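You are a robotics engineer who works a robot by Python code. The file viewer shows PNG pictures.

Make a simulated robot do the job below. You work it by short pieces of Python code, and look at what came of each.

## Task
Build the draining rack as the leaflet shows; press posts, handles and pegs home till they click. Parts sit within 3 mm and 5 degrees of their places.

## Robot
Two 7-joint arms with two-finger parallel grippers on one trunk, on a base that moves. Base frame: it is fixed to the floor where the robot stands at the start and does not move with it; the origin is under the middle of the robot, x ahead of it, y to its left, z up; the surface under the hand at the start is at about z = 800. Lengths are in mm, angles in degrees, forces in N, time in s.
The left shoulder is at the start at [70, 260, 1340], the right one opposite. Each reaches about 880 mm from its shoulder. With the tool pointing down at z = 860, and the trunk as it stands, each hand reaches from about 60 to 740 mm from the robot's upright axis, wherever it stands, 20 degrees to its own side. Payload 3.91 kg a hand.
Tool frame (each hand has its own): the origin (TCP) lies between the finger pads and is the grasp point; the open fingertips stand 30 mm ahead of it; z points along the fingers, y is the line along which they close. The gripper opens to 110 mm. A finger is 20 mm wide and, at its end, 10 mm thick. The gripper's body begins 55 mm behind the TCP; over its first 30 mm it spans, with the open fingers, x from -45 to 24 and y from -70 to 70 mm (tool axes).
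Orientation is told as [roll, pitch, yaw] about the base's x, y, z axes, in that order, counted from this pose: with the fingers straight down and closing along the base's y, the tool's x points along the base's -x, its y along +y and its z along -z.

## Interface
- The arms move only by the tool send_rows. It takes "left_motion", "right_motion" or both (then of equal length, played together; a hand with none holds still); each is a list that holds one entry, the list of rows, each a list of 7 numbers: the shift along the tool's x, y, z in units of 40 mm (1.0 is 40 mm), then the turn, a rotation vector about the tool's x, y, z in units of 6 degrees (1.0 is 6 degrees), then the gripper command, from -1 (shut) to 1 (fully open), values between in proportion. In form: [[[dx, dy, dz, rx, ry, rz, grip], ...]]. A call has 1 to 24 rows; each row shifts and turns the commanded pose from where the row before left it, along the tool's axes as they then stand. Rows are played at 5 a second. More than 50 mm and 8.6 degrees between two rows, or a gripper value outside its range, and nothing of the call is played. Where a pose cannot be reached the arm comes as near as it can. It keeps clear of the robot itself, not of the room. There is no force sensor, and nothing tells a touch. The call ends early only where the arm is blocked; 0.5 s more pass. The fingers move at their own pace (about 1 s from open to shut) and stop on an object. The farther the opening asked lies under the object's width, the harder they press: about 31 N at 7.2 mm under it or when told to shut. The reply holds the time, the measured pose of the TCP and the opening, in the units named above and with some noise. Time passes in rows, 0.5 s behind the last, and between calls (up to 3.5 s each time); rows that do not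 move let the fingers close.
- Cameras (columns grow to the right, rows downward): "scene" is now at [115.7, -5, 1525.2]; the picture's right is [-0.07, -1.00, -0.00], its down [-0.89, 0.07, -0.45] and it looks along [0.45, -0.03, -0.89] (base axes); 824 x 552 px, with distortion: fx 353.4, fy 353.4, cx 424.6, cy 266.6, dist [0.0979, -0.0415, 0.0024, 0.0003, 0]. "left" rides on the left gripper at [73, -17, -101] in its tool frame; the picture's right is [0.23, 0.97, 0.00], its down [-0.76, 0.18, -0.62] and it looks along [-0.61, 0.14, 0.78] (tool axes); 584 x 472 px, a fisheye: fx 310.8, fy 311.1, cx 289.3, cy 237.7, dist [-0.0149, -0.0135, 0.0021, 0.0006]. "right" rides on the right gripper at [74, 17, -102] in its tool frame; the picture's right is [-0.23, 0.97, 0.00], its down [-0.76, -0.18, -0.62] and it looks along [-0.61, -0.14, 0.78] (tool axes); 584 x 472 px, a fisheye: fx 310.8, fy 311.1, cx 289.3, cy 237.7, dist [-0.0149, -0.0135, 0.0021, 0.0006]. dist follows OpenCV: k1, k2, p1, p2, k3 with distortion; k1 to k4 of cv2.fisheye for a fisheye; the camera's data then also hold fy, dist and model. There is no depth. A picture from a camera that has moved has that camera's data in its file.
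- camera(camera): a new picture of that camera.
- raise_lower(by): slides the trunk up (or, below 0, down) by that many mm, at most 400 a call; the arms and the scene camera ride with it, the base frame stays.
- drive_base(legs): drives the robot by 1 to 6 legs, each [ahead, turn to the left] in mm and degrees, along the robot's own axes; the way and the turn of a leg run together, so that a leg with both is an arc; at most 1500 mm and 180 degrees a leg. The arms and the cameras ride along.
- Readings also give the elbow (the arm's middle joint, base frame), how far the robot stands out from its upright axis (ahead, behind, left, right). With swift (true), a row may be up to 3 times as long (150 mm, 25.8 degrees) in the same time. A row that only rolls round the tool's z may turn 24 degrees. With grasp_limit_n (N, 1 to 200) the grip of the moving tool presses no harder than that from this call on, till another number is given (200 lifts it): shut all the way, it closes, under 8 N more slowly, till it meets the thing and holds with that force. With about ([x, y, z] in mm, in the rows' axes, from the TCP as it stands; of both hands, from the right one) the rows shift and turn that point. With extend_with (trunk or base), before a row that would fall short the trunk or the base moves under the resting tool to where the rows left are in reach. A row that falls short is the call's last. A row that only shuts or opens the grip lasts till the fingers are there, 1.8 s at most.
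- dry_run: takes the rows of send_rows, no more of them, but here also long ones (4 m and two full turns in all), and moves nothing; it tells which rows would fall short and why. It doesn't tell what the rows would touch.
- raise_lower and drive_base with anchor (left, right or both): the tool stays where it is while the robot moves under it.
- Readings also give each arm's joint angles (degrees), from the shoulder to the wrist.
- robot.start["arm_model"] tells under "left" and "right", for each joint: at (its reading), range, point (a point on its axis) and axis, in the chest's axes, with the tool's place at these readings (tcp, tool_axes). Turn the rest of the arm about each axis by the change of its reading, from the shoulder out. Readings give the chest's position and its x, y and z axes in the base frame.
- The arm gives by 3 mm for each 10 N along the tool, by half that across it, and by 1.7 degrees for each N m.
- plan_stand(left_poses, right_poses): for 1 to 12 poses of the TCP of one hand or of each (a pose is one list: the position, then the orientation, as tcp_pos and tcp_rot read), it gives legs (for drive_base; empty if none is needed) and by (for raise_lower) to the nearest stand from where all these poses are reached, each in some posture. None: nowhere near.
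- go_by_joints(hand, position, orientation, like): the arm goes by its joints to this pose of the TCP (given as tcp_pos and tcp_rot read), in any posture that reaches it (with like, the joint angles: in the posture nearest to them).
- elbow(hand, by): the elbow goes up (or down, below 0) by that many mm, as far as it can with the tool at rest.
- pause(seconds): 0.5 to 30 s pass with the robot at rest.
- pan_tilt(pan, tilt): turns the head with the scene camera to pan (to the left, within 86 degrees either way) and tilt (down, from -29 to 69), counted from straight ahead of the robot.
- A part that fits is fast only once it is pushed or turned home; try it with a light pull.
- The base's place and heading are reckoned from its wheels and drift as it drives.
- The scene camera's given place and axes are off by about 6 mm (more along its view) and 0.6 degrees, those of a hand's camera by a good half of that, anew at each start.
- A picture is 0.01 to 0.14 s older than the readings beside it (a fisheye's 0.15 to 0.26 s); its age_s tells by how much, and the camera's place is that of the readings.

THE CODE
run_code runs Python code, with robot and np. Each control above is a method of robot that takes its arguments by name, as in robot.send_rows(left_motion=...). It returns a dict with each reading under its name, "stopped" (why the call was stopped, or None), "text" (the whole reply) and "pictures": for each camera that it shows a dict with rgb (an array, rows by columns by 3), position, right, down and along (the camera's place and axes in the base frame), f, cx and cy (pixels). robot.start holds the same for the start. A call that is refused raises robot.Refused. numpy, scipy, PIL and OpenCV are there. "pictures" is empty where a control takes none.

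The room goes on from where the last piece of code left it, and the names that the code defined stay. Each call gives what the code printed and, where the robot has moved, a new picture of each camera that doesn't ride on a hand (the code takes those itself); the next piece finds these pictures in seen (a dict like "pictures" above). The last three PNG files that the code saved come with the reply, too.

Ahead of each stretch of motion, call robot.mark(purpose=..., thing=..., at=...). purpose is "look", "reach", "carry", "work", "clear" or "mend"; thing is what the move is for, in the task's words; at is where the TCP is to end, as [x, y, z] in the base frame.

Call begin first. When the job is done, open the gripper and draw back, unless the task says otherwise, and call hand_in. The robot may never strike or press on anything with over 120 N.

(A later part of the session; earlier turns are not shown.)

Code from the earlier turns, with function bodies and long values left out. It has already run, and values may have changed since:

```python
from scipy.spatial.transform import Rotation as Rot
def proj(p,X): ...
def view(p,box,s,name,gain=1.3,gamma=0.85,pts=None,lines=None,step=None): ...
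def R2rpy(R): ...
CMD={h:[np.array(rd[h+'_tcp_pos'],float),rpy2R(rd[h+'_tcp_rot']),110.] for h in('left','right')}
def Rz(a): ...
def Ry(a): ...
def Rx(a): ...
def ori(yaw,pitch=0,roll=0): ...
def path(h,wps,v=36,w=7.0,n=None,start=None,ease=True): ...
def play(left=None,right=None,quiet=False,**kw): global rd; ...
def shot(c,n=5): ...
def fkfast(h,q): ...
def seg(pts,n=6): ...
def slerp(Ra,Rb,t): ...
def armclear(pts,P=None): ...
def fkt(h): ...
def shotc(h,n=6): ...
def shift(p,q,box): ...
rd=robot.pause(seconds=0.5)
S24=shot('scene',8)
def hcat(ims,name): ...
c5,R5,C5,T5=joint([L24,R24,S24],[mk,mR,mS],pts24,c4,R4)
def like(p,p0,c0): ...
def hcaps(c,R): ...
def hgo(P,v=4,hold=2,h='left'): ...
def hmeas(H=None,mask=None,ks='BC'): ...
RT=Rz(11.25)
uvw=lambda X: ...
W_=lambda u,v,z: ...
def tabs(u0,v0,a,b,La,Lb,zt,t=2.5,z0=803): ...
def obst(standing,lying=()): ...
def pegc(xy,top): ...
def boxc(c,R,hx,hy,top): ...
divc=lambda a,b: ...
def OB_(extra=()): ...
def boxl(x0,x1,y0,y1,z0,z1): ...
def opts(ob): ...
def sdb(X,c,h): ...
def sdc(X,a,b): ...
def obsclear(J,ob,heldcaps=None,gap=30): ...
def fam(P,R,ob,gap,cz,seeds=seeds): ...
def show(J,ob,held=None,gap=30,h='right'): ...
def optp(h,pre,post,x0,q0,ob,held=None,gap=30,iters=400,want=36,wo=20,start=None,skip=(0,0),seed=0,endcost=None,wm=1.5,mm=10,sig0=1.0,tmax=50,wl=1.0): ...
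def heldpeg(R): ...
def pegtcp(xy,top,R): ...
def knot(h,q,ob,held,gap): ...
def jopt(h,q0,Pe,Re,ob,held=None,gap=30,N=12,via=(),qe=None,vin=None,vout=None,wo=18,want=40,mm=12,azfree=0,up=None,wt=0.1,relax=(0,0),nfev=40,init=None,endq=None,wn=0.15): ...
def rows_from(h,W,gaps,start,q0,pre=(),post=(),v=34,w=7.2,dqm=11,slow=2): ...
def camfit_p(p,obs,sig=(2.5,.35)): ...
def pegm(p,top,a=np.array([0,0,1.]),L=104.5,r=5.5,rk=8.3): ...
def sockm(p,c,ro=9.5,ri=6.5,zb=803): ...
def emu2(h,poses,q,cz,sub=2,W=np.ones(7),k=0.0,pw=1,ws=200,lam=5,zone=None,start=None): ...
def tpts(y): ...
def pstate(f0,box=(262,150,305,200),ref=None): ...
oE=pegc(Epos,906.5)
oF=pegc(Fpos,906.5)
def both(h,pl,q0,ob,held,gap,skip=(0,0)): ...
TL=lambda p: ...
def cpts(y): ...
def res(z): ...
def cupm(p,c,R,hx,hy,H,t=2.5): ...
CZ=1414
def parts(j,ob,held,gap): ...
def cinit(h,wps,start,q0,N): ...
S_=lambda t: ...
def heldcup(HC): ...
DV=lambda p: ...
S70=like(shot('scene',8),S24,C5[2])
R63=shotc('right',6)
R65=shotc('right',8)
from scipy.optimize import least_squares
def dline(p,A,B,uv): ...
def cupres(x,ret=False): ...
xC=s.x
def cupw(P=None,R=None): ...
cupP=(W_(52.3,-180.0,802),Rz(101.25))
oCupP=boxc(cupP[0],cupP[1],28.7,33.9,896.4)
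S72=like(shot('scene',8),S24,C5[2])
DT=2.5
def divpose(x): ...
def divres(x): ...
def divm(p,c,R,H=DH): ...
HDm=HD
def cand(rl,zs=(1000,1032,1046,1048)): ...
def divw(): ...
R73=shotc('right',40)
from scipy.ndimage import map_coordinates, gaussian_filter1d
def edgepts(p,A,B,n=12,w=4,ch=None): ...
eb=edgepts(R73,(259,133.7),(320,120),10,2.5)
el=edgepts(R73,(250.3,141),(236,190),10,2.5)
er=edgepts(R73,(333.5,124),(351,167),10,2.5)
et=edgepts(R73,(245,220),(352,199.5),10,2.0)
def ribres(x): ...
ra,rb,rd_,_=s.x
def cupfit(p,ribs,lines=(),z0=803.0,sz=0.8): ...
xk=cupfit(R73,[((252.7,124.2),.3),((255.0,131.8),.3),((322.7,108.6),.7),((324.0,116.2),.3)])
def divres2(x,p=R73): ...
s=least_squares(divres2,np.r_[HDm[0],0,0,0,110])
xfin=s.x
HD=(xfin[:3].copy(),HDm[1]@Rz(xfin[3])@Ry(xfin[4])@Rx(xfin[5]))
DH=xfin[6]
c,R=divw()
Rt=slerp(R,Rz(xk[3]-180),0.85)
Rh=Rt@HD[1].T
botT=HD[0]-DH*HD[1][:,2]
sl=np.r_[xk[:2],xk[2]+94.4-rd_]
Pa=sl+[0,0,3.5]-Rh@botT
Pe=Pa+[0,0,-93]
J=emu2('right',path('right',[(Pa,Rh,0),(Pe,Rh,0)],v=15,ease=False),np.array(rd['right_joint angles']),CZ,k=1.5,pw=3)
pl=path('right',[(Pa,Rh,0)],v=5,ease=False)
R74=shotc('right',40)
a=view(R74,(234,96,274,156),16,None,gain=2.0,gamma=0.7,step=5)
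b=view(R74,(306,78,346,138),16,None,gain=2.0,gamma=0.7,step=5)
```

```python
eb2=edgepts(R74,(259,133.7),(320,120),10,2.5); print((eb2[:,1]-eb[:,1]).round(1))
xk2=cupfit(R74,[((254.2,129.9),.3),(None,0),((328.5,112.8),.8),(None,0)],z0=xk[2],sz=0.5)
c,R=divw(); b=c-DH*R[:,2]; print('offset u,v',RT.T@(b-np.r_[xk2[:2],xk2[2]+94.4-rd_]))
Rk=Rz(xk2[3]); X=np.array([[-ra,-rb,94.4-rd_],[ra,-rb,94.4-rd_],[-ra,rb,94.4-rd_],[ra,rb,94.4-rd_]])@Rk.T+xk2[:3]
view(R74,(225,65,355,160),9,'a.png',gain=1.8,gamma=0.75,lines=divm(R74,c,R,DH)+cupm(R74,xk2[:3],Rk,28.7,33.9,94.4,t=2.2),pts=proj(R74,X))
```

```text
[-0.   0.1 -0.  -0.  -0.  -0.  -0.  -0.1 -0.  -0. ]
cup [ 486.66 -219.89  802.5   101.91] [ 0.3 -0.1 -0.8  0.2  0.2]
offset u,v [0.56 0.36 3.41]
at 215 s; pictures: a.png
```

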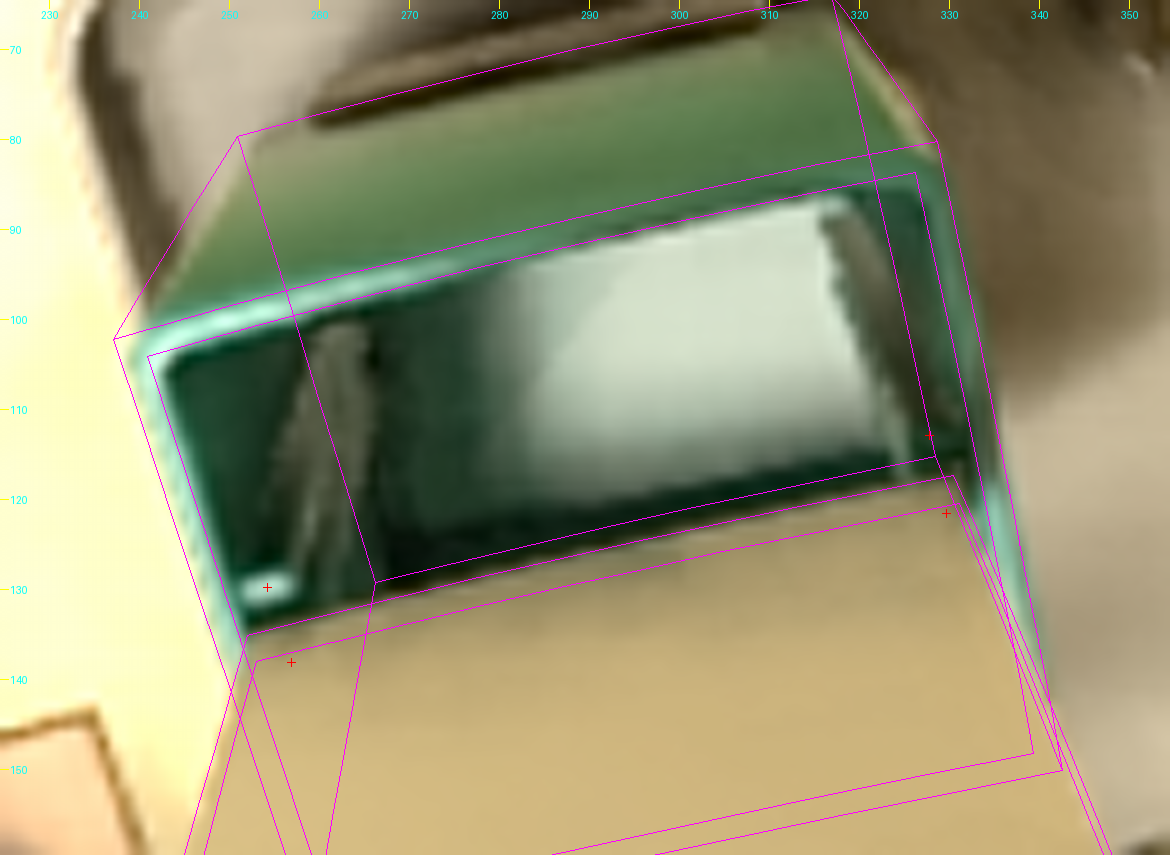

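```python
P0=CMD['right'][0].copy(); f0=fkt('right')-P0; cor=RT@np.array([-1.0,-0.35,0])
pl=path('right',[(P0+cor+[0,0,-1],None,None),(P0+cor+[0,0,-9],None,None)],v=3,ease=False)
play(right=pl+[pl[-1]],quiet=True); g=fkt('right')-CMD['right'][0]-f0; print('give',g)
R75=shotc('right',30); eb3=edgepts(R75,(264,132.4),(315,121),8,2.5); eb4=edgepts(R74,(264,132.4),(315,121),8,2.5); print((eb3[:,1]-eb4[:,1]).round(1))
a=view(R75,(234,96,274,156),16,None,gain=2.0,gamma=0.7,step=5); b=view(R75,(306,78,346,138),16,None,gain=2.0,gamma=0.7,step=5)
hcat([a,b],'a.png')
```

```text
give [0.3  1.03 0.39]
[0.  0.  0.  0.1 0.1 0.1 0.1 0.2]
at 216 s; pictures: scene, a.png
```

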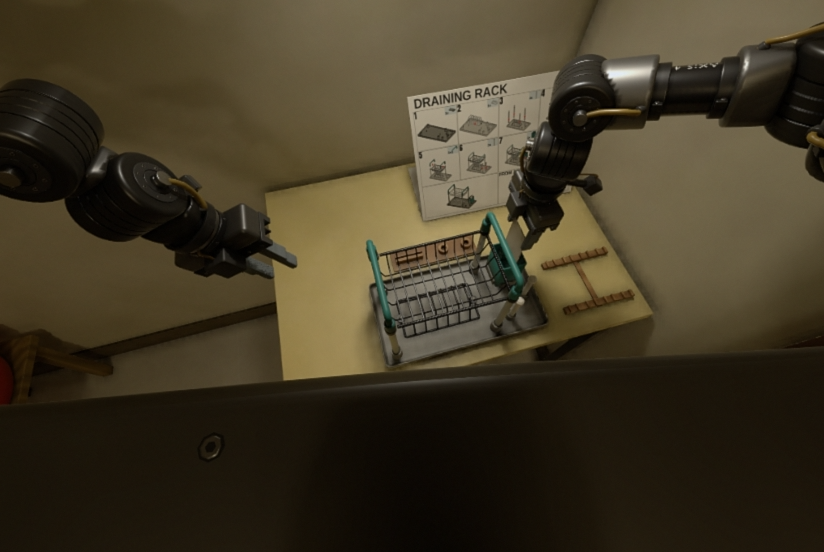

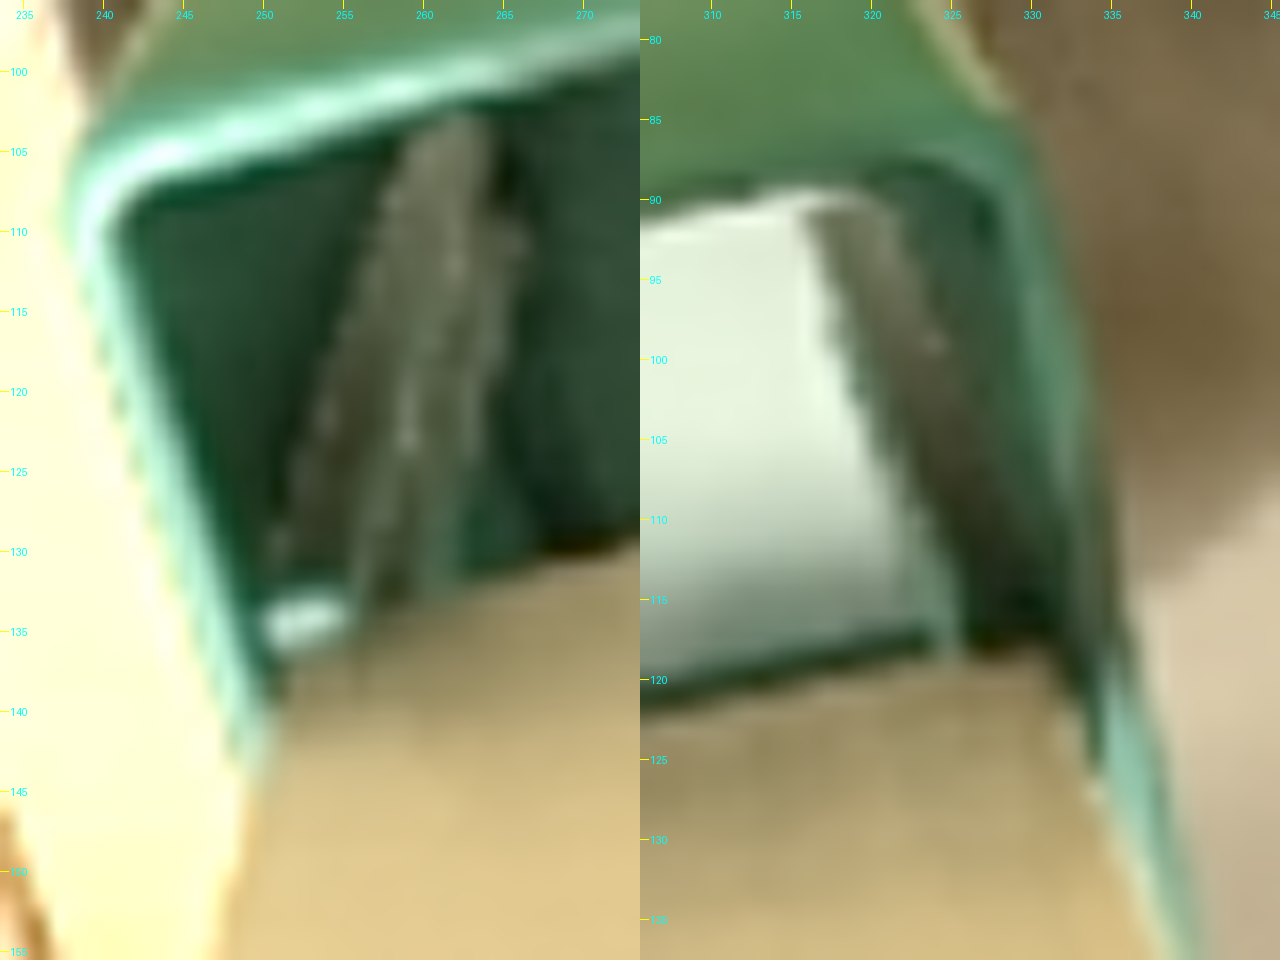

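```python
P0=CMD['right'][0].copy()
Pe=P0+[0,0,-83]+RT@np.array([0.2,-0.3,0])
robot.mark(purpose='carry',thing='divider',at=[float(x) for x in Pe+[0,0,-2]])
pl=path('right',[(Pe,None,None)],v=9)
play(right=pl+[pl[-1]]); f2=fkt('right')-CMD['right'][0]; print('fk-cmd',f2,'give',f2-f0)
R76=shotc('right',30); S75=like(shot('scene',16),S24,C5[2])
view(R76,(170,60,420,280),4.6,'b.png',gain=1.8,gamma=0.8,lines=divm(R76,*divw(),DH))
view(S75,(460,190,600,310),8,'a.png',gain=1.6)
```

```text
right [ 486.05 -222.17  930.66] [  0.17  -1.04 101.3 ] gap 59.8 err [-1.13 -0.29  0.34] [-0.04 -0.14  0.01] q [73.4, 28.2, -109.1, 89.9, -62.2, -13.8, 49.3] elb [400.8, -412.2, 1307.0]
 t 218.5 chest [-0.5, 0.2, 1415.5] stopped None
fk-cmd [-0.94  0.57  1.01] give [0.25 0.64 1.01]
at 219 s; pictures: scene, b.png, a.png
```

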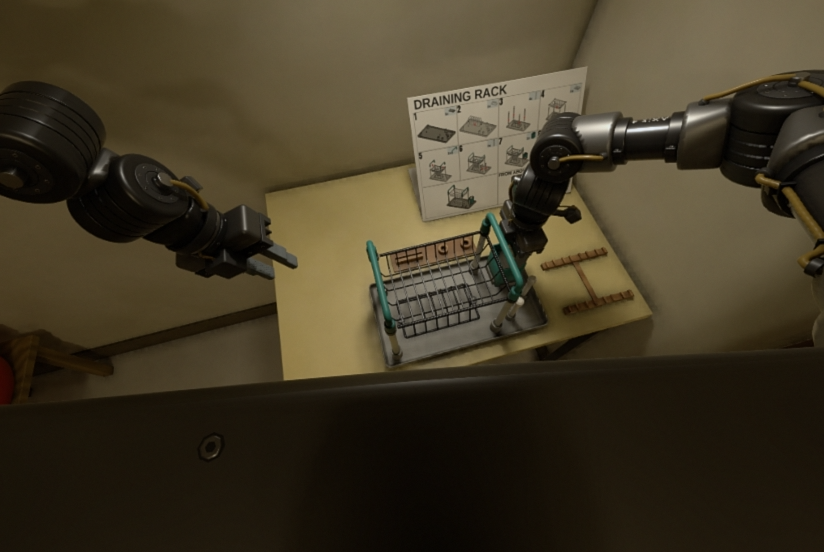

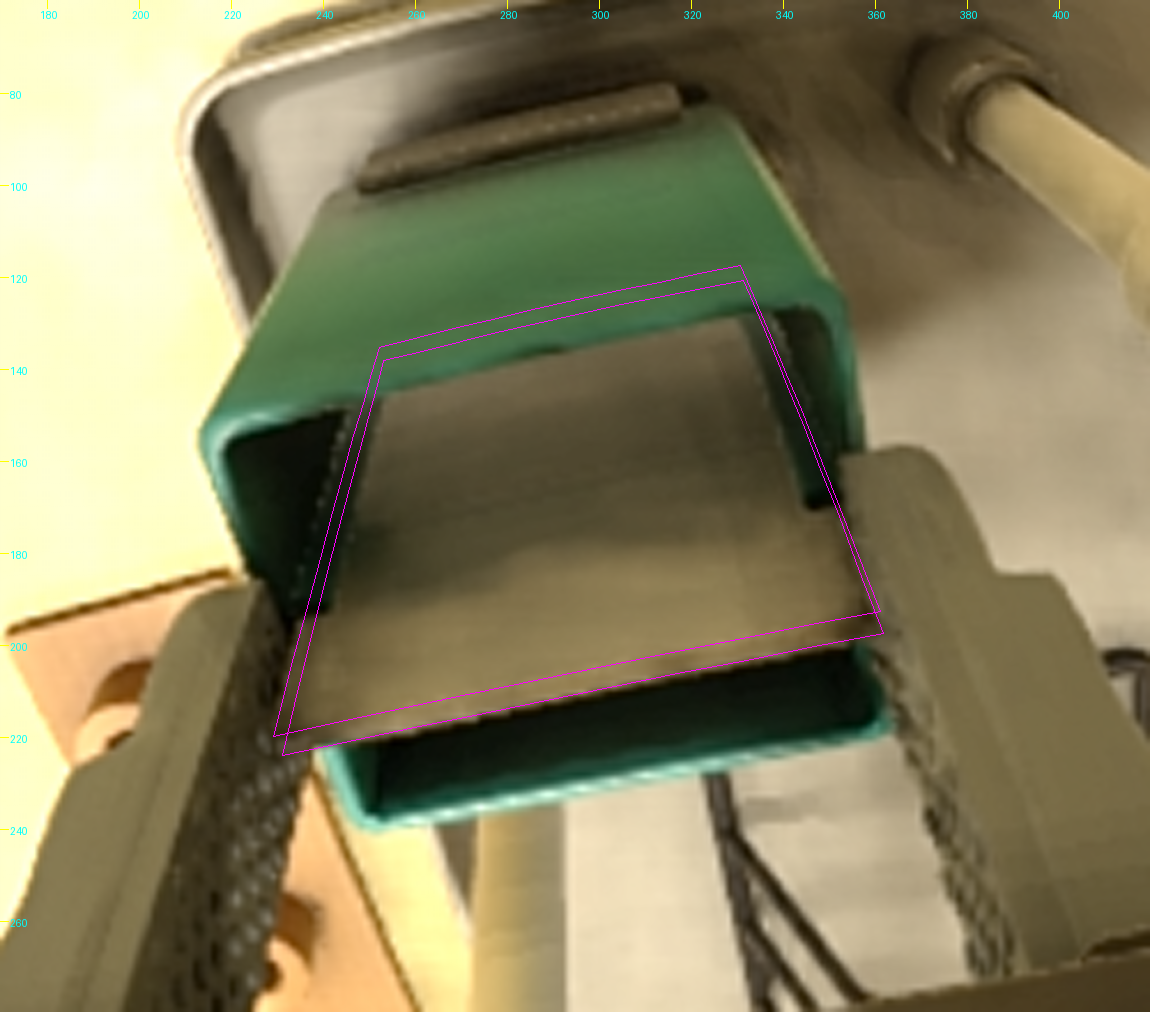

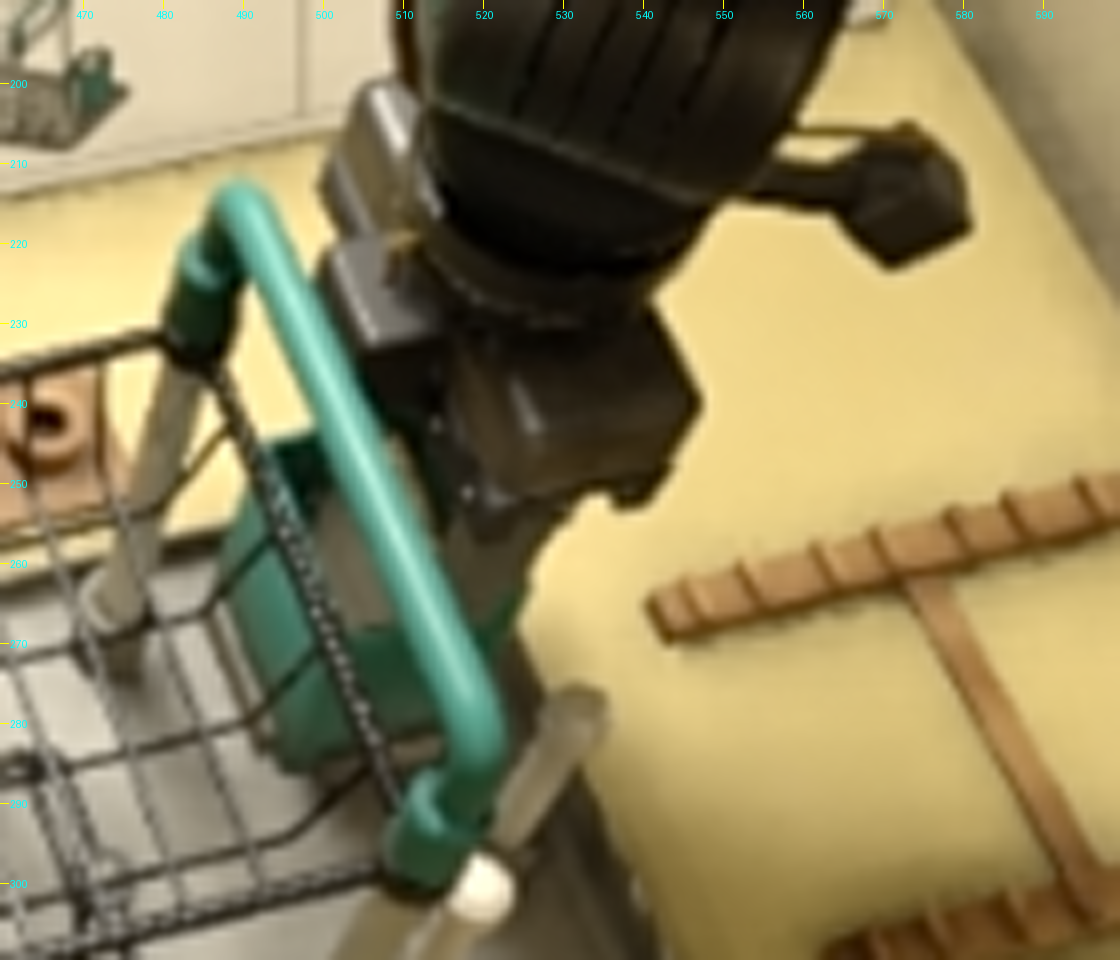

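```python
def fk0(): return fkfast('right',np.array(rd['right_joint angles']))[0]+[0,0,CZ]-CMD['right'][0]
g0=fk0()
hgo(CMD['right'][0]+[0,0,-3.0],v=1.5,hold=1,h='right'); print('give',fk0()-g0)
R77=shotc('right',30)
print('rim near',shift(R76,R77,(205,135,260,170)),'rim far',shift(R76,R77,(240,222,300,245)),'div top',shift(R76,R77,(270,195,345,218)),'F',shift(R76,R77,(360,65,410,110)))
hcat([view(R76,(200,110,380,250),3.6,None,gain=2.2,gamma=0.7),view(R77,(200,110,380,250),3.6,None,gain=2.2,gamma=0.7)],'a.png')
X=np.array([[*xk2[:2],896.9]])+np.array([[-28,-33,0],[28,-33,0]])@Rz(xk2[3]).T
p=dict(R77); print(proj(R77,X)-proj(R76,X))
```

```text
give [ 0.29 -0.29  2.01]
rim near [-0.57  0.23] rim far [-0.26  0.84] div top [-0.02  0.01] F [0.44 0.07]
[[-1.38  2.67]
 [-0.52  3.52]]
at 219 s; pictures: scene, a.png
```

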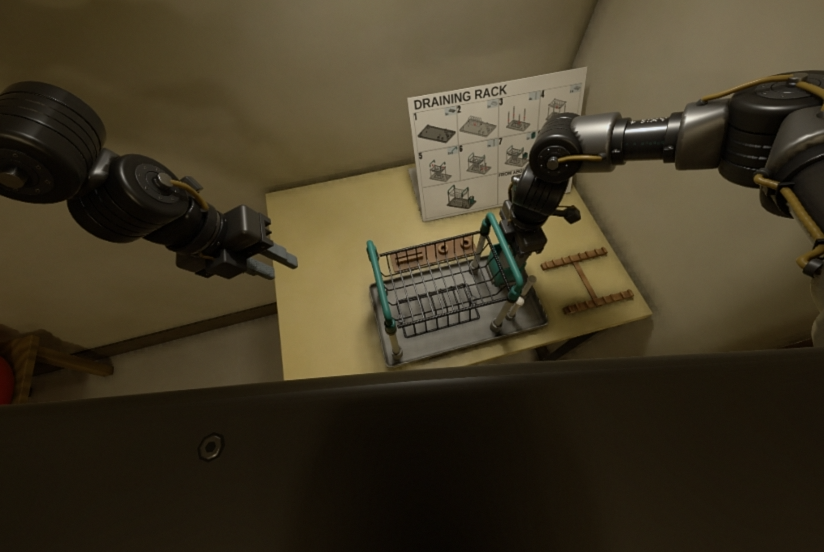

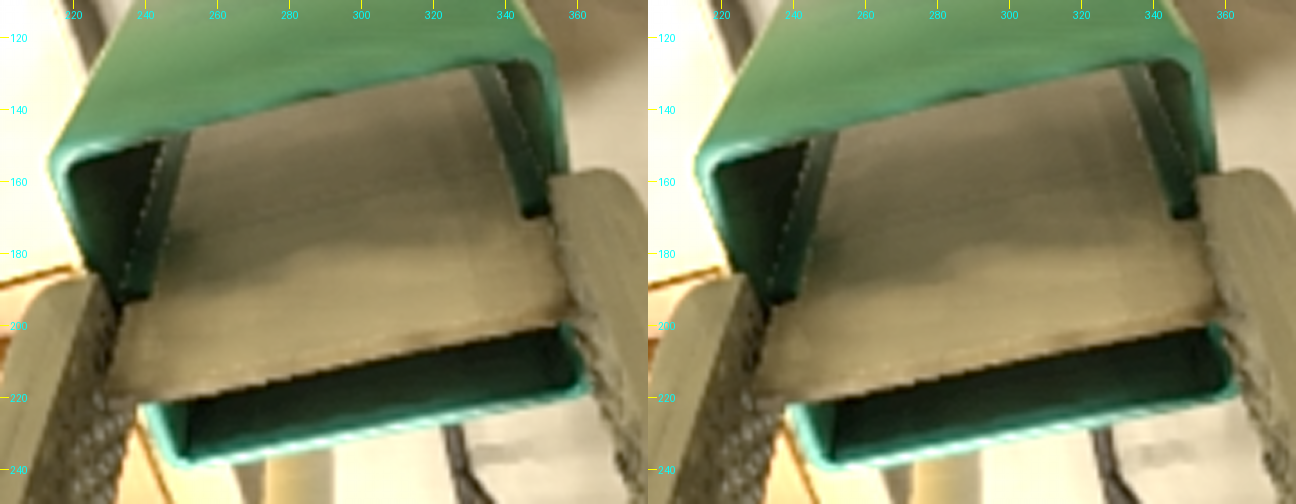

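```python
Pn,Rn=CMD['right'][0].copy(),CMD['right'][1]; q0=np.array(rd['right_joint angles'])
c,R=divw(); oDv2=[(c+R@[0,-28,z]+[0,0,2],c+R@[0,28,z]+[0,0,2],2) for z in(-2,-15)]
ob6=OB_([oE,oF,oCupP,oDv2])
rel=[Pn+[0,0,2.5],Rn,76]
for end,Re in(((555,-235,1085),ori(101.25,-6,-8)),((545,-225,1100),ori(101.25,-8,-8)),((560,-240,1060),ori(101.25,-6,-6))):
    pl=path('right',[(rel[0]+RT@np.array([0,-3,0])+[0,0,40],Rn,80),(np.array([510,-230,1025.]),slerp(Rn,Re,.5),90),(np.array(end,float),Re,100)],start=rel,v=30)
    print(end,len(pl)); both('right',pl,q0,ob6,None,90,skip=(2,0)); J=emu2('right',pl,q0,CZ,k=6,zone=12); print([round(armclear(j[2])) for j in J]); print(obsclear(J,ob6,None,90).round(0))
```

```text
(555, -235, 1085) 8
   {} wall [67, 60, 49, 40, 33, 30, 29, 28] marg 16 obs 22.0 e 0.0 [  88.   36. -102.   97.  -68.   -5.   49.]
   {'k': 1.5, 'pw': 3} wall [66, 60, 48, 39, 33, 29, 28, 28] marg 16 obs 22.0 e 0.0 [  88.   36. -101.   97.  -68.   -5.   49.]
   {'k': 3, 'pw': 3} wall [66, 60, 48, 39, 33, 29, 28, 28] marg 15 obs 22.0 e 0.0 [  88.   36. -101.   97.  -69.   -5.   49.]
[67, 60, 49, 40, 33, 30, 29, 28]
[15. 16. 22. 41. 63. 67. 68. 70.]
(545, -225, 1100) 9
   {} wall [67, 61, 50, 40, 33, 28, 26, 25, 24] marg 16 obs 20.0 e 0.0 [  89.   37. -100.  100.  -68.   -4.   52.]
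   {'k': 1.5, 'pw': 3} wall [67, 61, 50, 40, 33, 28, 25, 24, 24] marg 15 obs 20.0 e 0.0 [  89.   37. -100.  100.  -69.   -4.   52.]
   {'k': 3, 'pw': 3} wall [67, 61, 50, 40, 32, 28, 25, 24, 24] marg 15 obs 20.0 e 0.0 [ 89.  37. -99. 100. -69.  -4.  52.]
[67, 61, 50, 40, 33, 28, 26, 25, 24]
[14. 16. 20. 36. 54. 64. 60. 60. 61.]
(560, -240, 1060) 8
   {} wall [67, 61, 51, 43, 37, 34, 35, 35] marg 16 obs 20.0 e 0.0 [  86.   34. -103.   92.  -67.   -4.   46.]
   {'k': 1.5, 'pw': 3} wall [67, 61, 51, 43, 37, 34, 34, 35] marg 16 obs 20.0 e 0.0 [  86.   35. -102.   92.  -67.   -4.   46.]
   {'k': 3, 'pw': 3} wall [67, 61, 51, 43, 37, 34, 34, 35] marg 15 obs 20.0 e 0.0 [  86.   35. -102.   92.  -67.   -4.   45.]
[67, 61, 51, 43, 37, 34, 35, 35]
[14. 16. 20. 36. 56. 69. 73. 76.]
at 219 s; pictures: none, as the robot has not moved
```

```python
for end,Re in(((560,-205,1080),ori(101.25,-1,0)),((570,-200,1070),ori(101.25,-1,0)),((550,-210,1075),ori(101.25,0,2))):
    pl=path('right',[(rel[0]+RT@np.array([0,-2,0])+[0,0,40],Rn,80),(np.array([508,-220,1022.]),slerp(Rn,Re,.5),90),(np.array(end,float),Re,100)],start=rel,v=30)
    print(end,len(pl)); both('right',pl,q0,ob6,None,90,skip=(2,0)); J=emu2('right',pl,q0,CZ,k=6,zone=12); print([round(armclear(j[2])) for j in J]); print(obsclear(J,ob6,None,90).round(0))
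```

```text
(560, -205, 1080) 8
   {} wall [66, 61, 57, 59, 64, 72, 80, 85] marg 9 obs 18.0 e 0.0 [  89.   25. -104.   87.  -75.    1.   50.]
   {'k': 1.5, 'pw': 3} wall [66, 60, 57, 59, 64, 72, 80, 85] marg 9 obs 18.0 e 0.0 [  90.   25. -104.   87.  -75.    1.   51.]
   {'k': 3, 'pw': 3} wall [66, 60, 57, 59, 63, 72, 80, 85] marg 9 obs 18.0 e 0.0 [  90.   25. -104.   87.  -75.    1.   51.]
[66, 61, 57, 59, 64, 73, 81, 86]
[15. 16. 18. 33. 52. 48. 45. 45.]
(570, -200, 1070) 8
   {} wall [66, 60, 57, 59, 66, 78, 89, 95] marg 10 obs 18.0 e 0.0 [  89.   23. -104.   83.  -74.    1.   48.]
   {'k': 1.5, 'pw': 3} wall [66, 60, 57, 59, 66, 78, 89, 95] marg 10 obs 18.0 e 0.0 [  89.   23. -104.   83.  -74.    1.   49.]
   {'k': 3, 'pw': 3} wall [66, 60, 57, 59, 65, 78, 89, 95] marg 10 obs 18.0 e 0.0 [  89.   23. -105.   83.  -74.    1.   49.]
[66, 60, 57, 59, 66, 78, 89, 96]
[15. 16. 18. 34. 52. 46. 43. 43.]
(550, -210, 1075) 8
   {} wall [67, 61, 59, 62, 67, 75, 82, 86] marg 7 obs 16.0 e 0.0 [  89.   25. -104.   87.  -77.    2.   51.]
   {'k': 1.5, 'pw': 3} wall [67, 61, 58, 61, 66, 74, 82, 86] marg 8 obs 16.0 e 0.0 [  89.   25. -105.   87.  -76.    2.   51.]
   {'k': 3, 'pw': 3} wall [66, 61, 58, 61, 66, 74, 82, 86] marg 8 obs 16.0 e 0.0 [  89.   25. -105.   87.  -76.    2.   51.]
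[67, 61, 59, 62, 67, 75, 82, 87]
[15. 16. 16. 29. 48. 52. 49. 48.]
at 219 s; pictures: none, as the robot has not moved
```

```python
end,Re=np.array([572,-215,1080.]),ori(101.25,-2,-1)
pl=path('right',[(rel[0]+RT@np.array([0,-2,0])+[0,0,40],Rn,80),(np.array([510,-222,1022.]),slerp(Rn,Re,.5),90),(end,Re,110)],start=rel,v=30)
both('right',pl,q0,ob6,None,110,skip=(2,0))
J=emu2('right',pl,q0,CZ,k=6,zone=12); assert min(armclear(j[2]) for j in J)>45 and obsclear(J,ob6,None,100).min()>12
robot.mark(purpose='clear',thing='divider',at=[float(x) for x in end])
play(right=[rel,rel],quiet=True); print(rd['right_finger_gap'])
R78=shotc('right',20)
play(right=pl+[pl[-1]])
R79=shotc('right',20); S76=like(shot('scene',24),S24,C5[2]); L80=shot('left',12)
view(R78,(190,100,400,260),5,'c.png',gain=2.0,gamma=0.7)
view(R79,(0,0,584,472),2,'b.png',gain=1.3)
view(S76,(345,190,585,380),5,'a.png',gain=1.5)
```

```text
{} wall [67, 61, 57, 56, 57, 62, 69, 75, 79] marg 10 obs 16.0 e 0.0 [  89.   26. -104.   84.  -74.    1.   47.]
   {'k': 1.5, 'pw': 3} wall [67, 61, 56, 56, 57, 61, 69, 75, 79] marg 10 obs 16.0 e 0.0 [  89.   26. -104.   84.  -74.    2.   47.]
   {'k': 3, 'pw': 3} wall [67, 61, 56, 55, 57, 61, 69, 75, 79] marg 10 obs 16.0 e 0.0 [  90.   26. -104.   84.  -74.    2.   47.]
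Traceback (most recent call last):
  File "code215", line 4, in <module>
    J=emu2('right',pl,q0,CZ,k=6,zone=12); assert min(armclear(j[2]) for j in J)>45 and obsclear(J,ob6,None,100).min()>12
                                                 ^^^^^^^^^^^^^^^^^^^^^^^^^^^^^^^^^^^^^^^^^^^^^^^^^^^^^^^^^^^^^^^^^^^^^^^
AssertionError
at 219 s; pictures: none, as the robot has not moved
```

```python
print([round(armclear(j[2])) for j in J])
for j,a in zip(J,pl):
    pa=parts(j,ob6,None,a[2]); print(j[0].round(0),round(a[2]),{k:round(v) for k,v in pa.items()})
```

```text
[67, 61, 57, 56, 57, 62, 69, 75, 79]
[ 487. -223.  940.] 77 {'fing': 8, 'body': 33, 'servo': 14, 'cam': 84, 'fl': 28, 'wr': 42, 'table': 84}
[ 487. -224.  960.] 79 {'fing': 19, 'body': 36, 'servo': 16, 'cam': 90, 'fl': 36, 'wr': 59, 'table': 104}
[ 491. -224.  986.] 83 {'fing': 42, 'body': 37, 'servo': 16, 'cam': 101, 'fl': 51, 'wr': 80, 'table': 129}
[ 502. -223. 1008.] 87 {'fing': 55, 'body': 43, 'servo': 28, 'cam': 115, 'fl': 68, 'wr': 101, 'table': 152}
[ 515. -221. 1030.] 92 {'fing': 56, 'body': 55, 'servo': 46, 'cam': 131, 'fl': 87, 'wr': 122, 'table': 173}
[ 532. -220. 1049.] 98 {'fing': 57, 'body': 69, 'servo': 64, 'cam': 147, 'fl': 106, 'wr': 142, 'table': 192}
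[ 551. -218. 1066.] 104 {'fing': 55, 'body': 83, 'servo': 84, 'cam': 164, 'fl': 125, 'wr': 161, 'table': 209}
[ 565. -216. 1076.] 108 {'fing': 56, 'body': 92, 'servo': 97, 'cam': 175, 'fl': 138, 'wr': 173, 'table': 218}
[ 572. -215. 1080.] 110 {'fing': 56, 'body': 96, 'servo': 104, 'cam': 181, 'fl': 144, 'wr': 179, 'table': 223}
at 219 s; pictures: none, as the robot has not moved
```

```python
robot.mark(purpose='clear',thing='divider',at=[float(x) for x in end])
play(right=[rel,rel],quiet=True); print(rd['right_finger_gap'])
R78=shotc('right',20)
play(right=pl+[pl[-1]])
R79=shotc('right',20); S76=like(shot('scene',24),S24,C5[2]); L80=shot('left',12)
view(R78,(190,100,400,260),5,'c.png',gain=2.0,gamma=0.7)
view(R79,(0,0,584,472),2,'b.png',gain=1.3)
view(S76,(345,190,585,380),5,'a.png',gain=1.5)
```

```text
76.0
right [ 571.31 -214.03 1079.75] [ -0.7   -2.19 101.34] gap 108.0 err [-0.69  0.97 -0.25] [0.13 0.33 0.1 ] q [92.6, 25.3, -109.9, 85.6, -69.3, 4.5, 49.4] elb [425.7, -395.0, 1419.7]
 t 222.5 chest [1.0, -1.1, 1413.4] stopped None
at 223 s; pictures: scene, c.png, b.png, a.png
```

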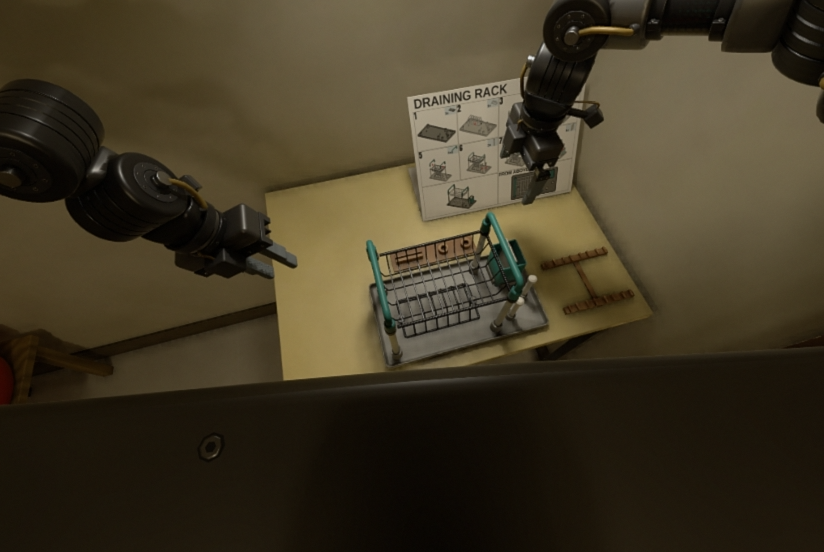

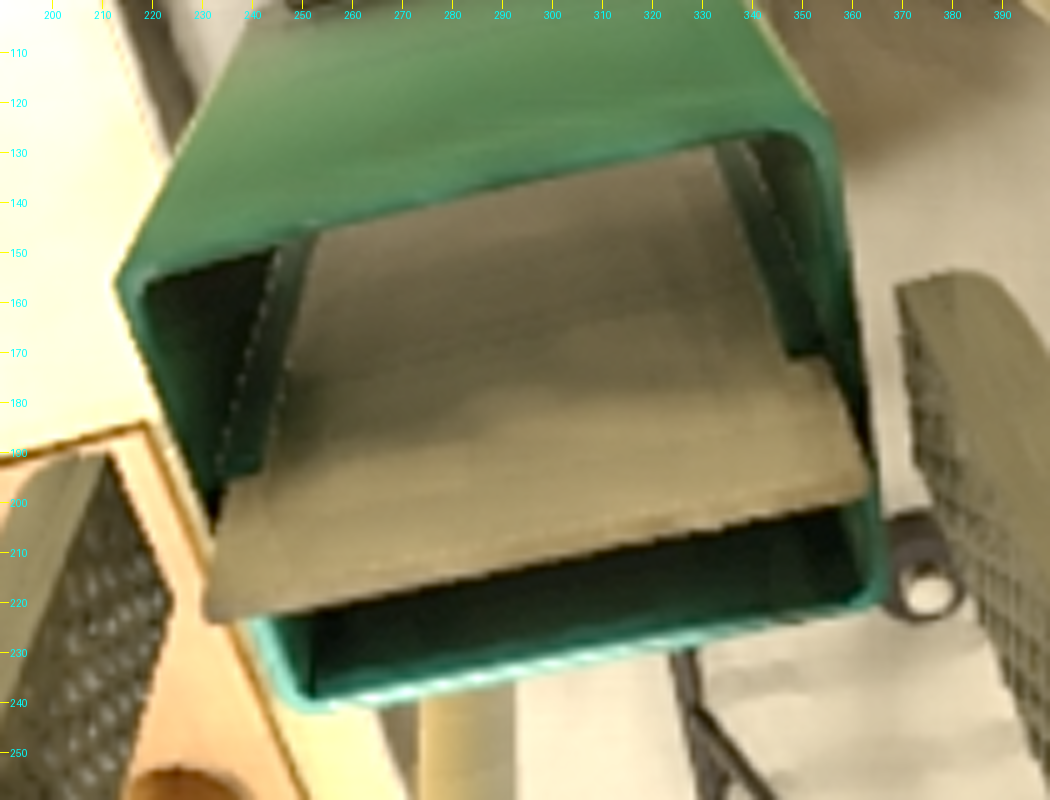

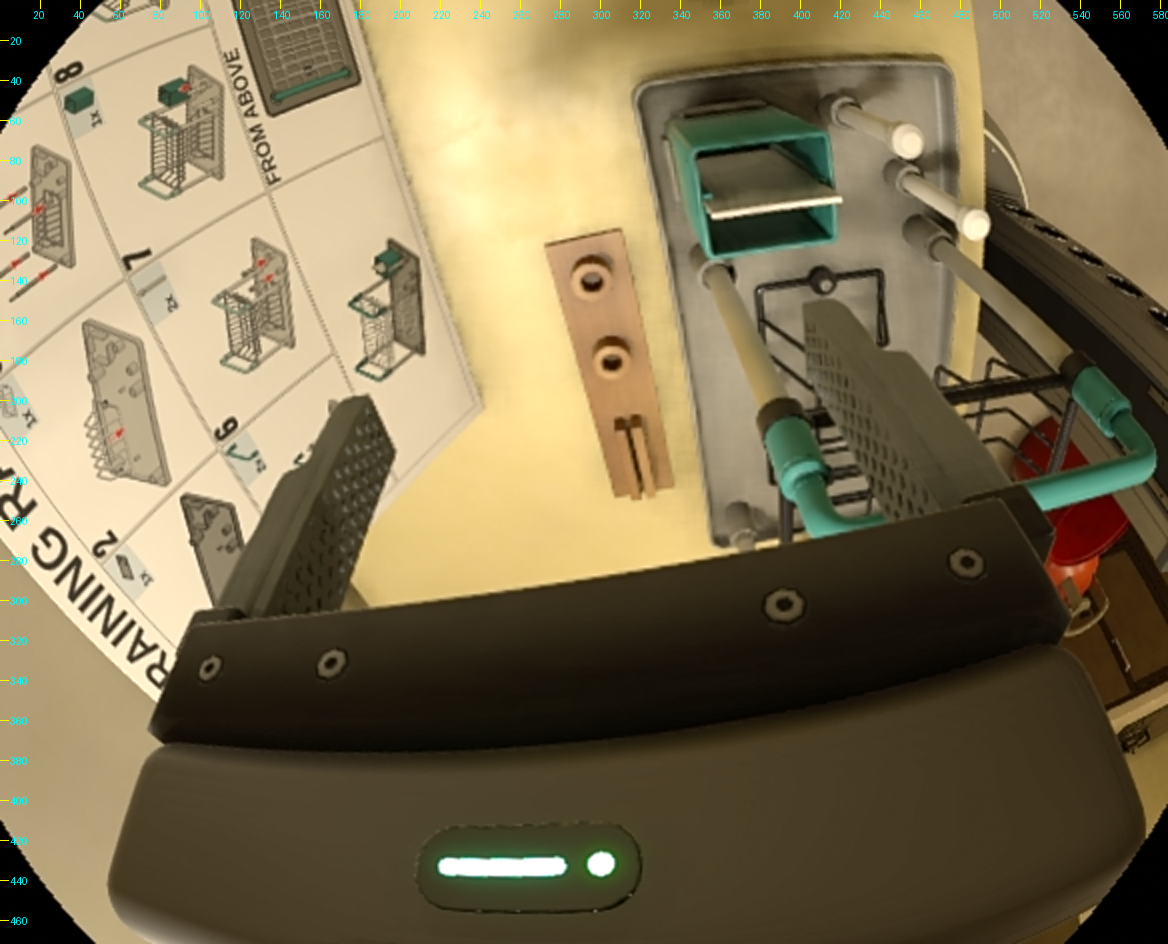

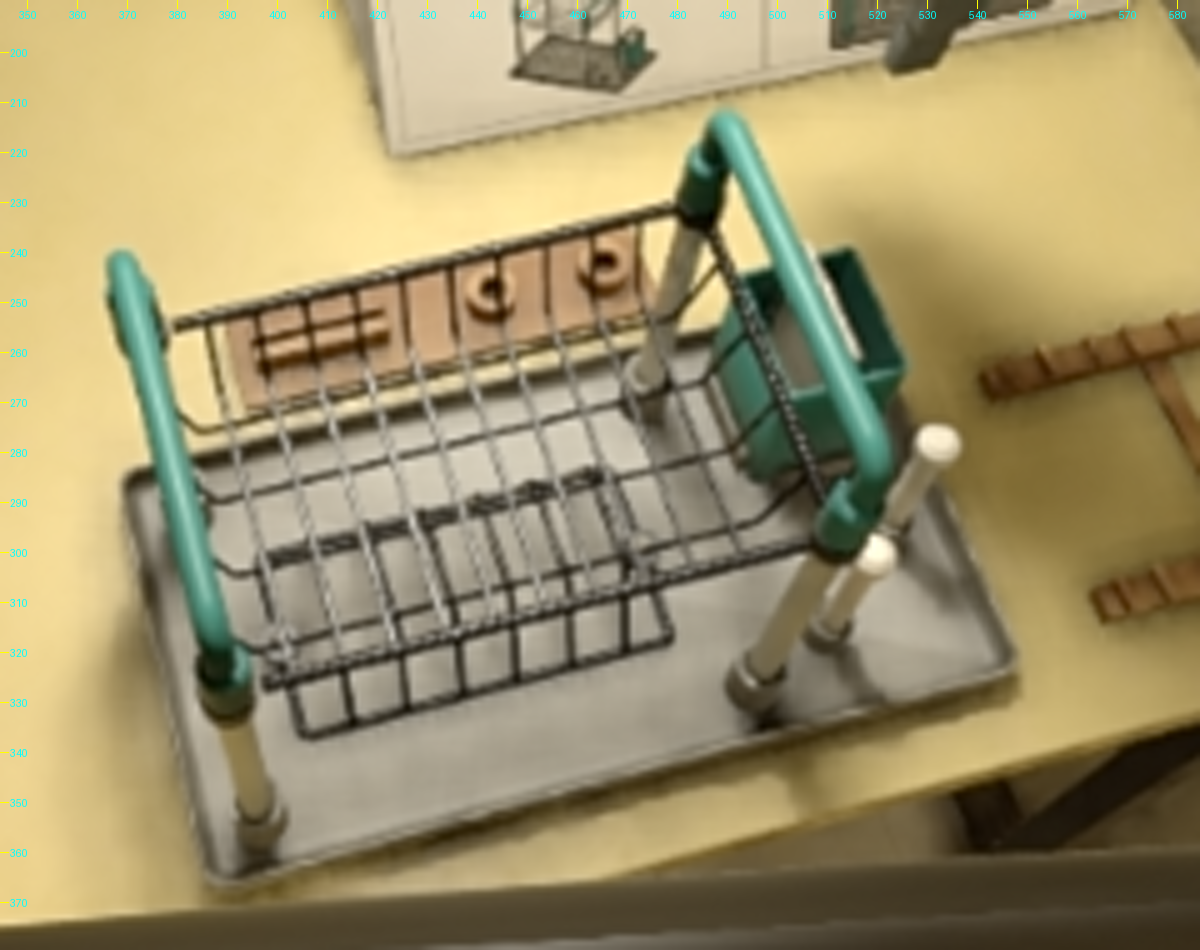

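```python
view(L80,(0,0,584,472),2,'b.png',gain=1.3)
view(R79,(0,0,260,260),4.5,'c.png',gain=1.15)
ob=OB_([oE,oF]); 
L=[proj(S76,seg([a,b],8)) for a,b,r in ob if np.linalg.norm(a-b)>5 and a[0]<600]
view(S76,(355,200,560,375),6,'a.png',gain=1.5,lines=L+cupm(S76,*cupP,28.7,33.9,94.4))
print('shift since before the cup:',[ (n,shift(S70,S76,b)) for n,b in(('left handle',(362,235,385,275)),('post A',(385,335,408,365)),('tray front',(400,340,470,366)),('plate rack',(400,322,450,340)))])
print('since cup placed:',[ (n,shift(S72,S76,b)) for n,b in(('handle BC',(480,208,500,235)),('peg E',(505,295,528,322)),('peg F',(524,272,540,290)),('post B',(488,312,508,336)))])
```

```text
shift since before the cup: [('left handle', array([-1.59, -0.73], dtype=float32)), ('post A', array([-0.17, -0.19], dtype=float32)), ('tray front', array([ 0.57, -0.18], dtype=float32)), ('plate rack', array([-0.19,  0.11], dtype=float32))]
since cup placed: [('handle BC', array([-0.05, -0.03], dtype=float32)), ('peg E', array([-0.08, -0.03], dtype=float32)), ('peg F', array([-0.59,  0.85], dtype=float32)), ('post B', array([0.16, 0.02], dtype=float32))]
at 223 s; pictures: b.png, c.png, a.png
```

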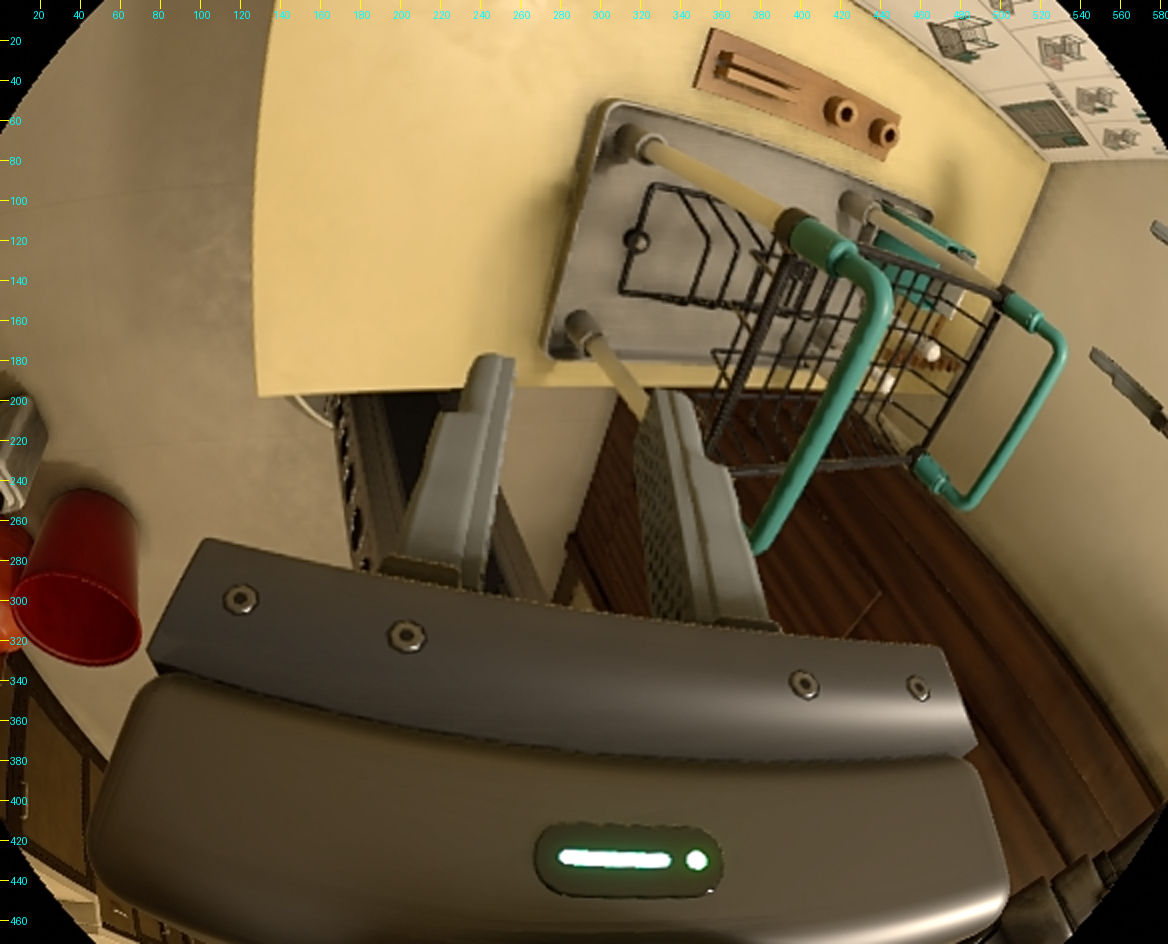

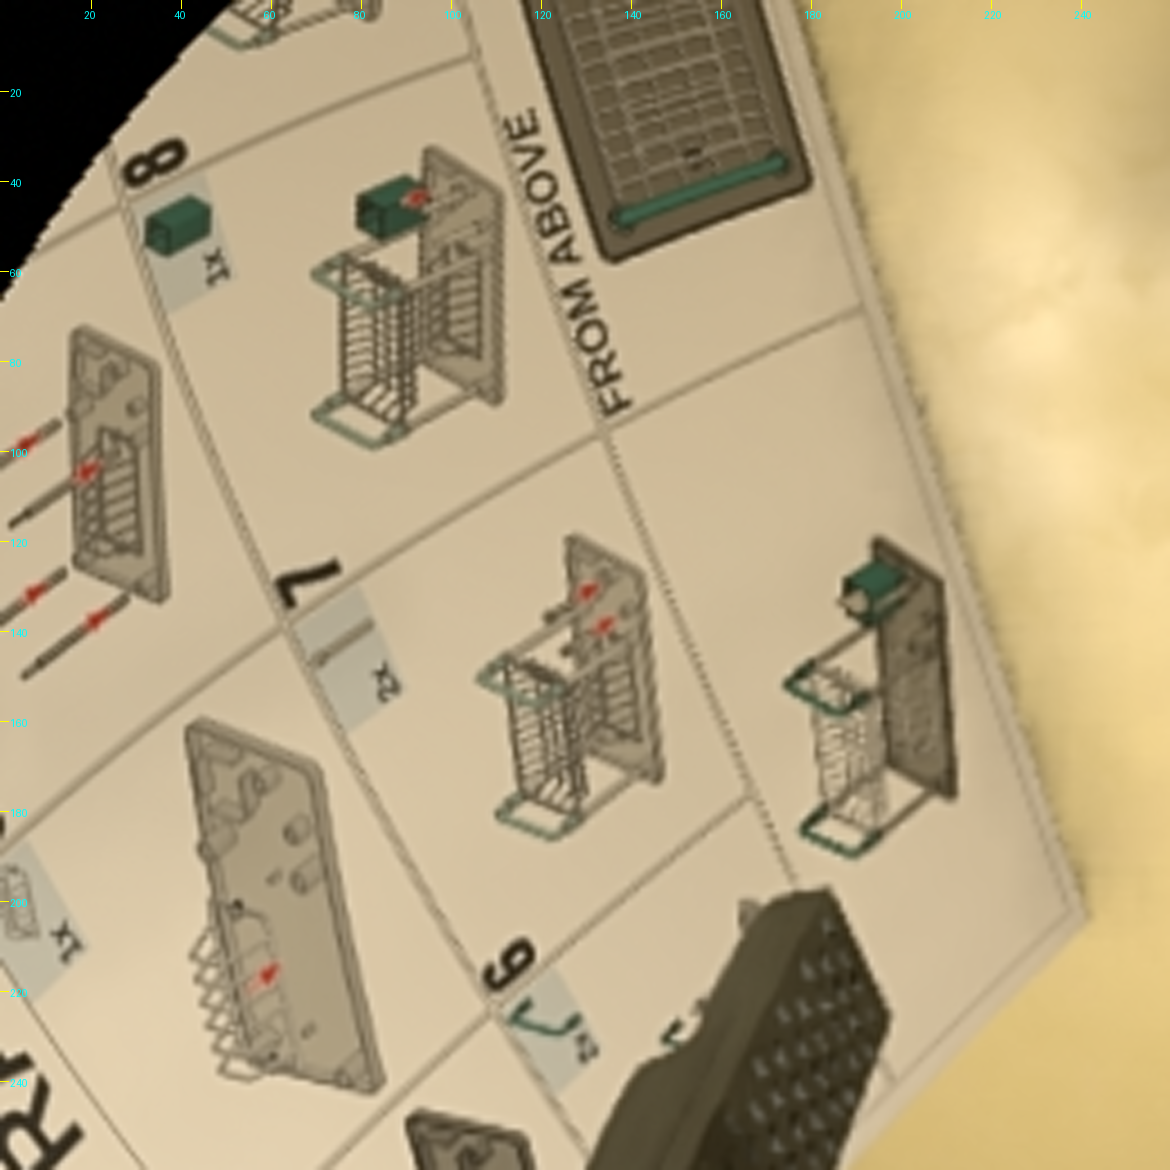

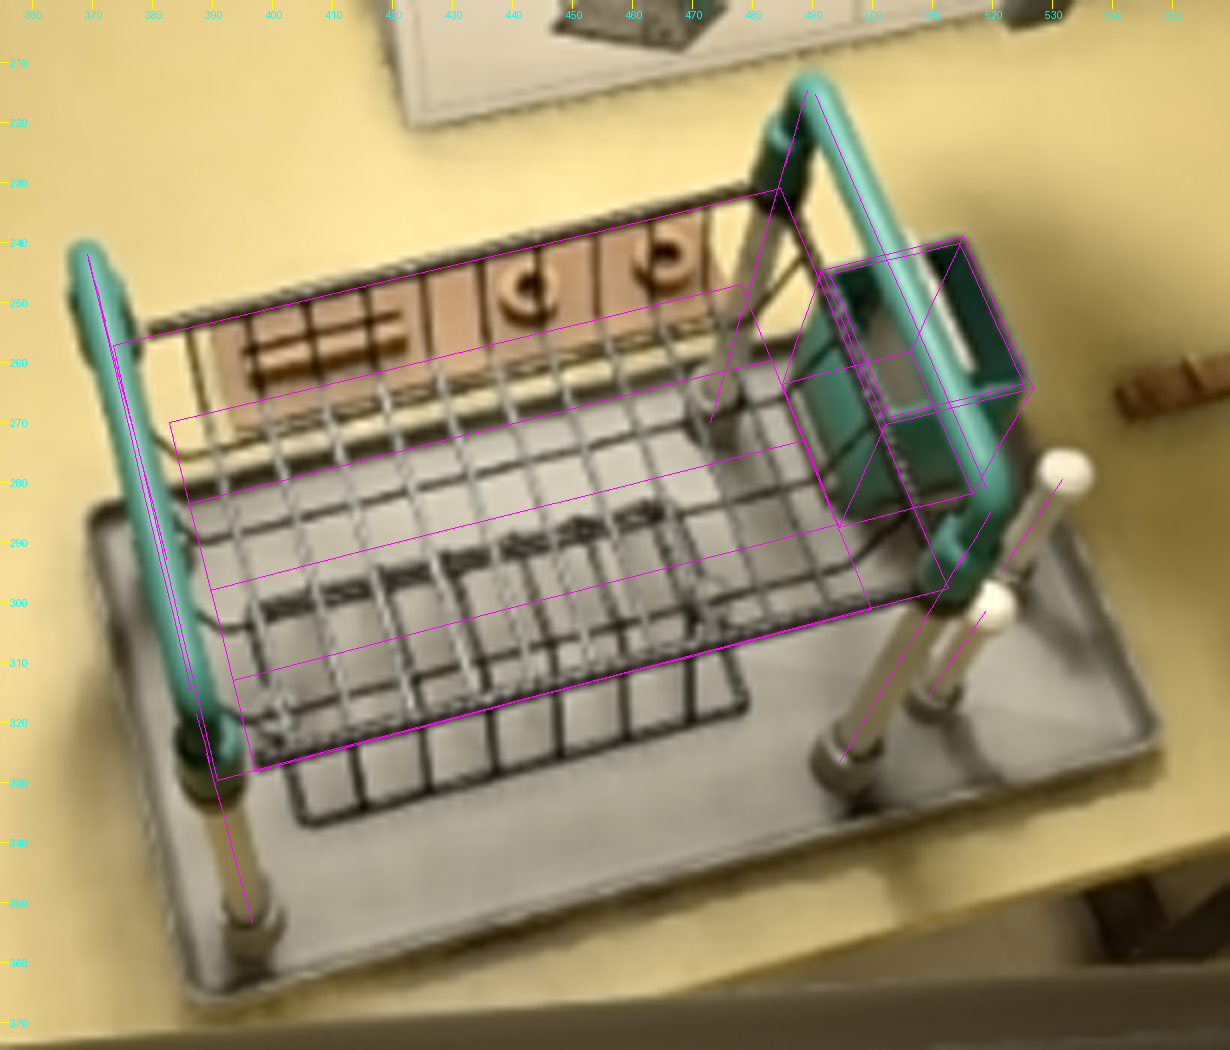

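```python
hcat([view(S70,(358,232,412,366),6,None,gain=1.7),view(S76,(358,232,412,366),6,None,gain=1.7)],'a.png')
c,R=divw() if False else (np.r_[xk2[:2],914.6],Rz(xk2[3]-180))
view(R79,(315,35,440,145),9,'b.png',gain=1.5,lines=divm(R79,c,R,DH)[:1]+cupm(R79,xk2[:3],Rz(xk2[3]),28.7,33.9,94.4)[1:2]+TL(R79))
```

```text
at 223 s; pictures: a.png, b.png
```

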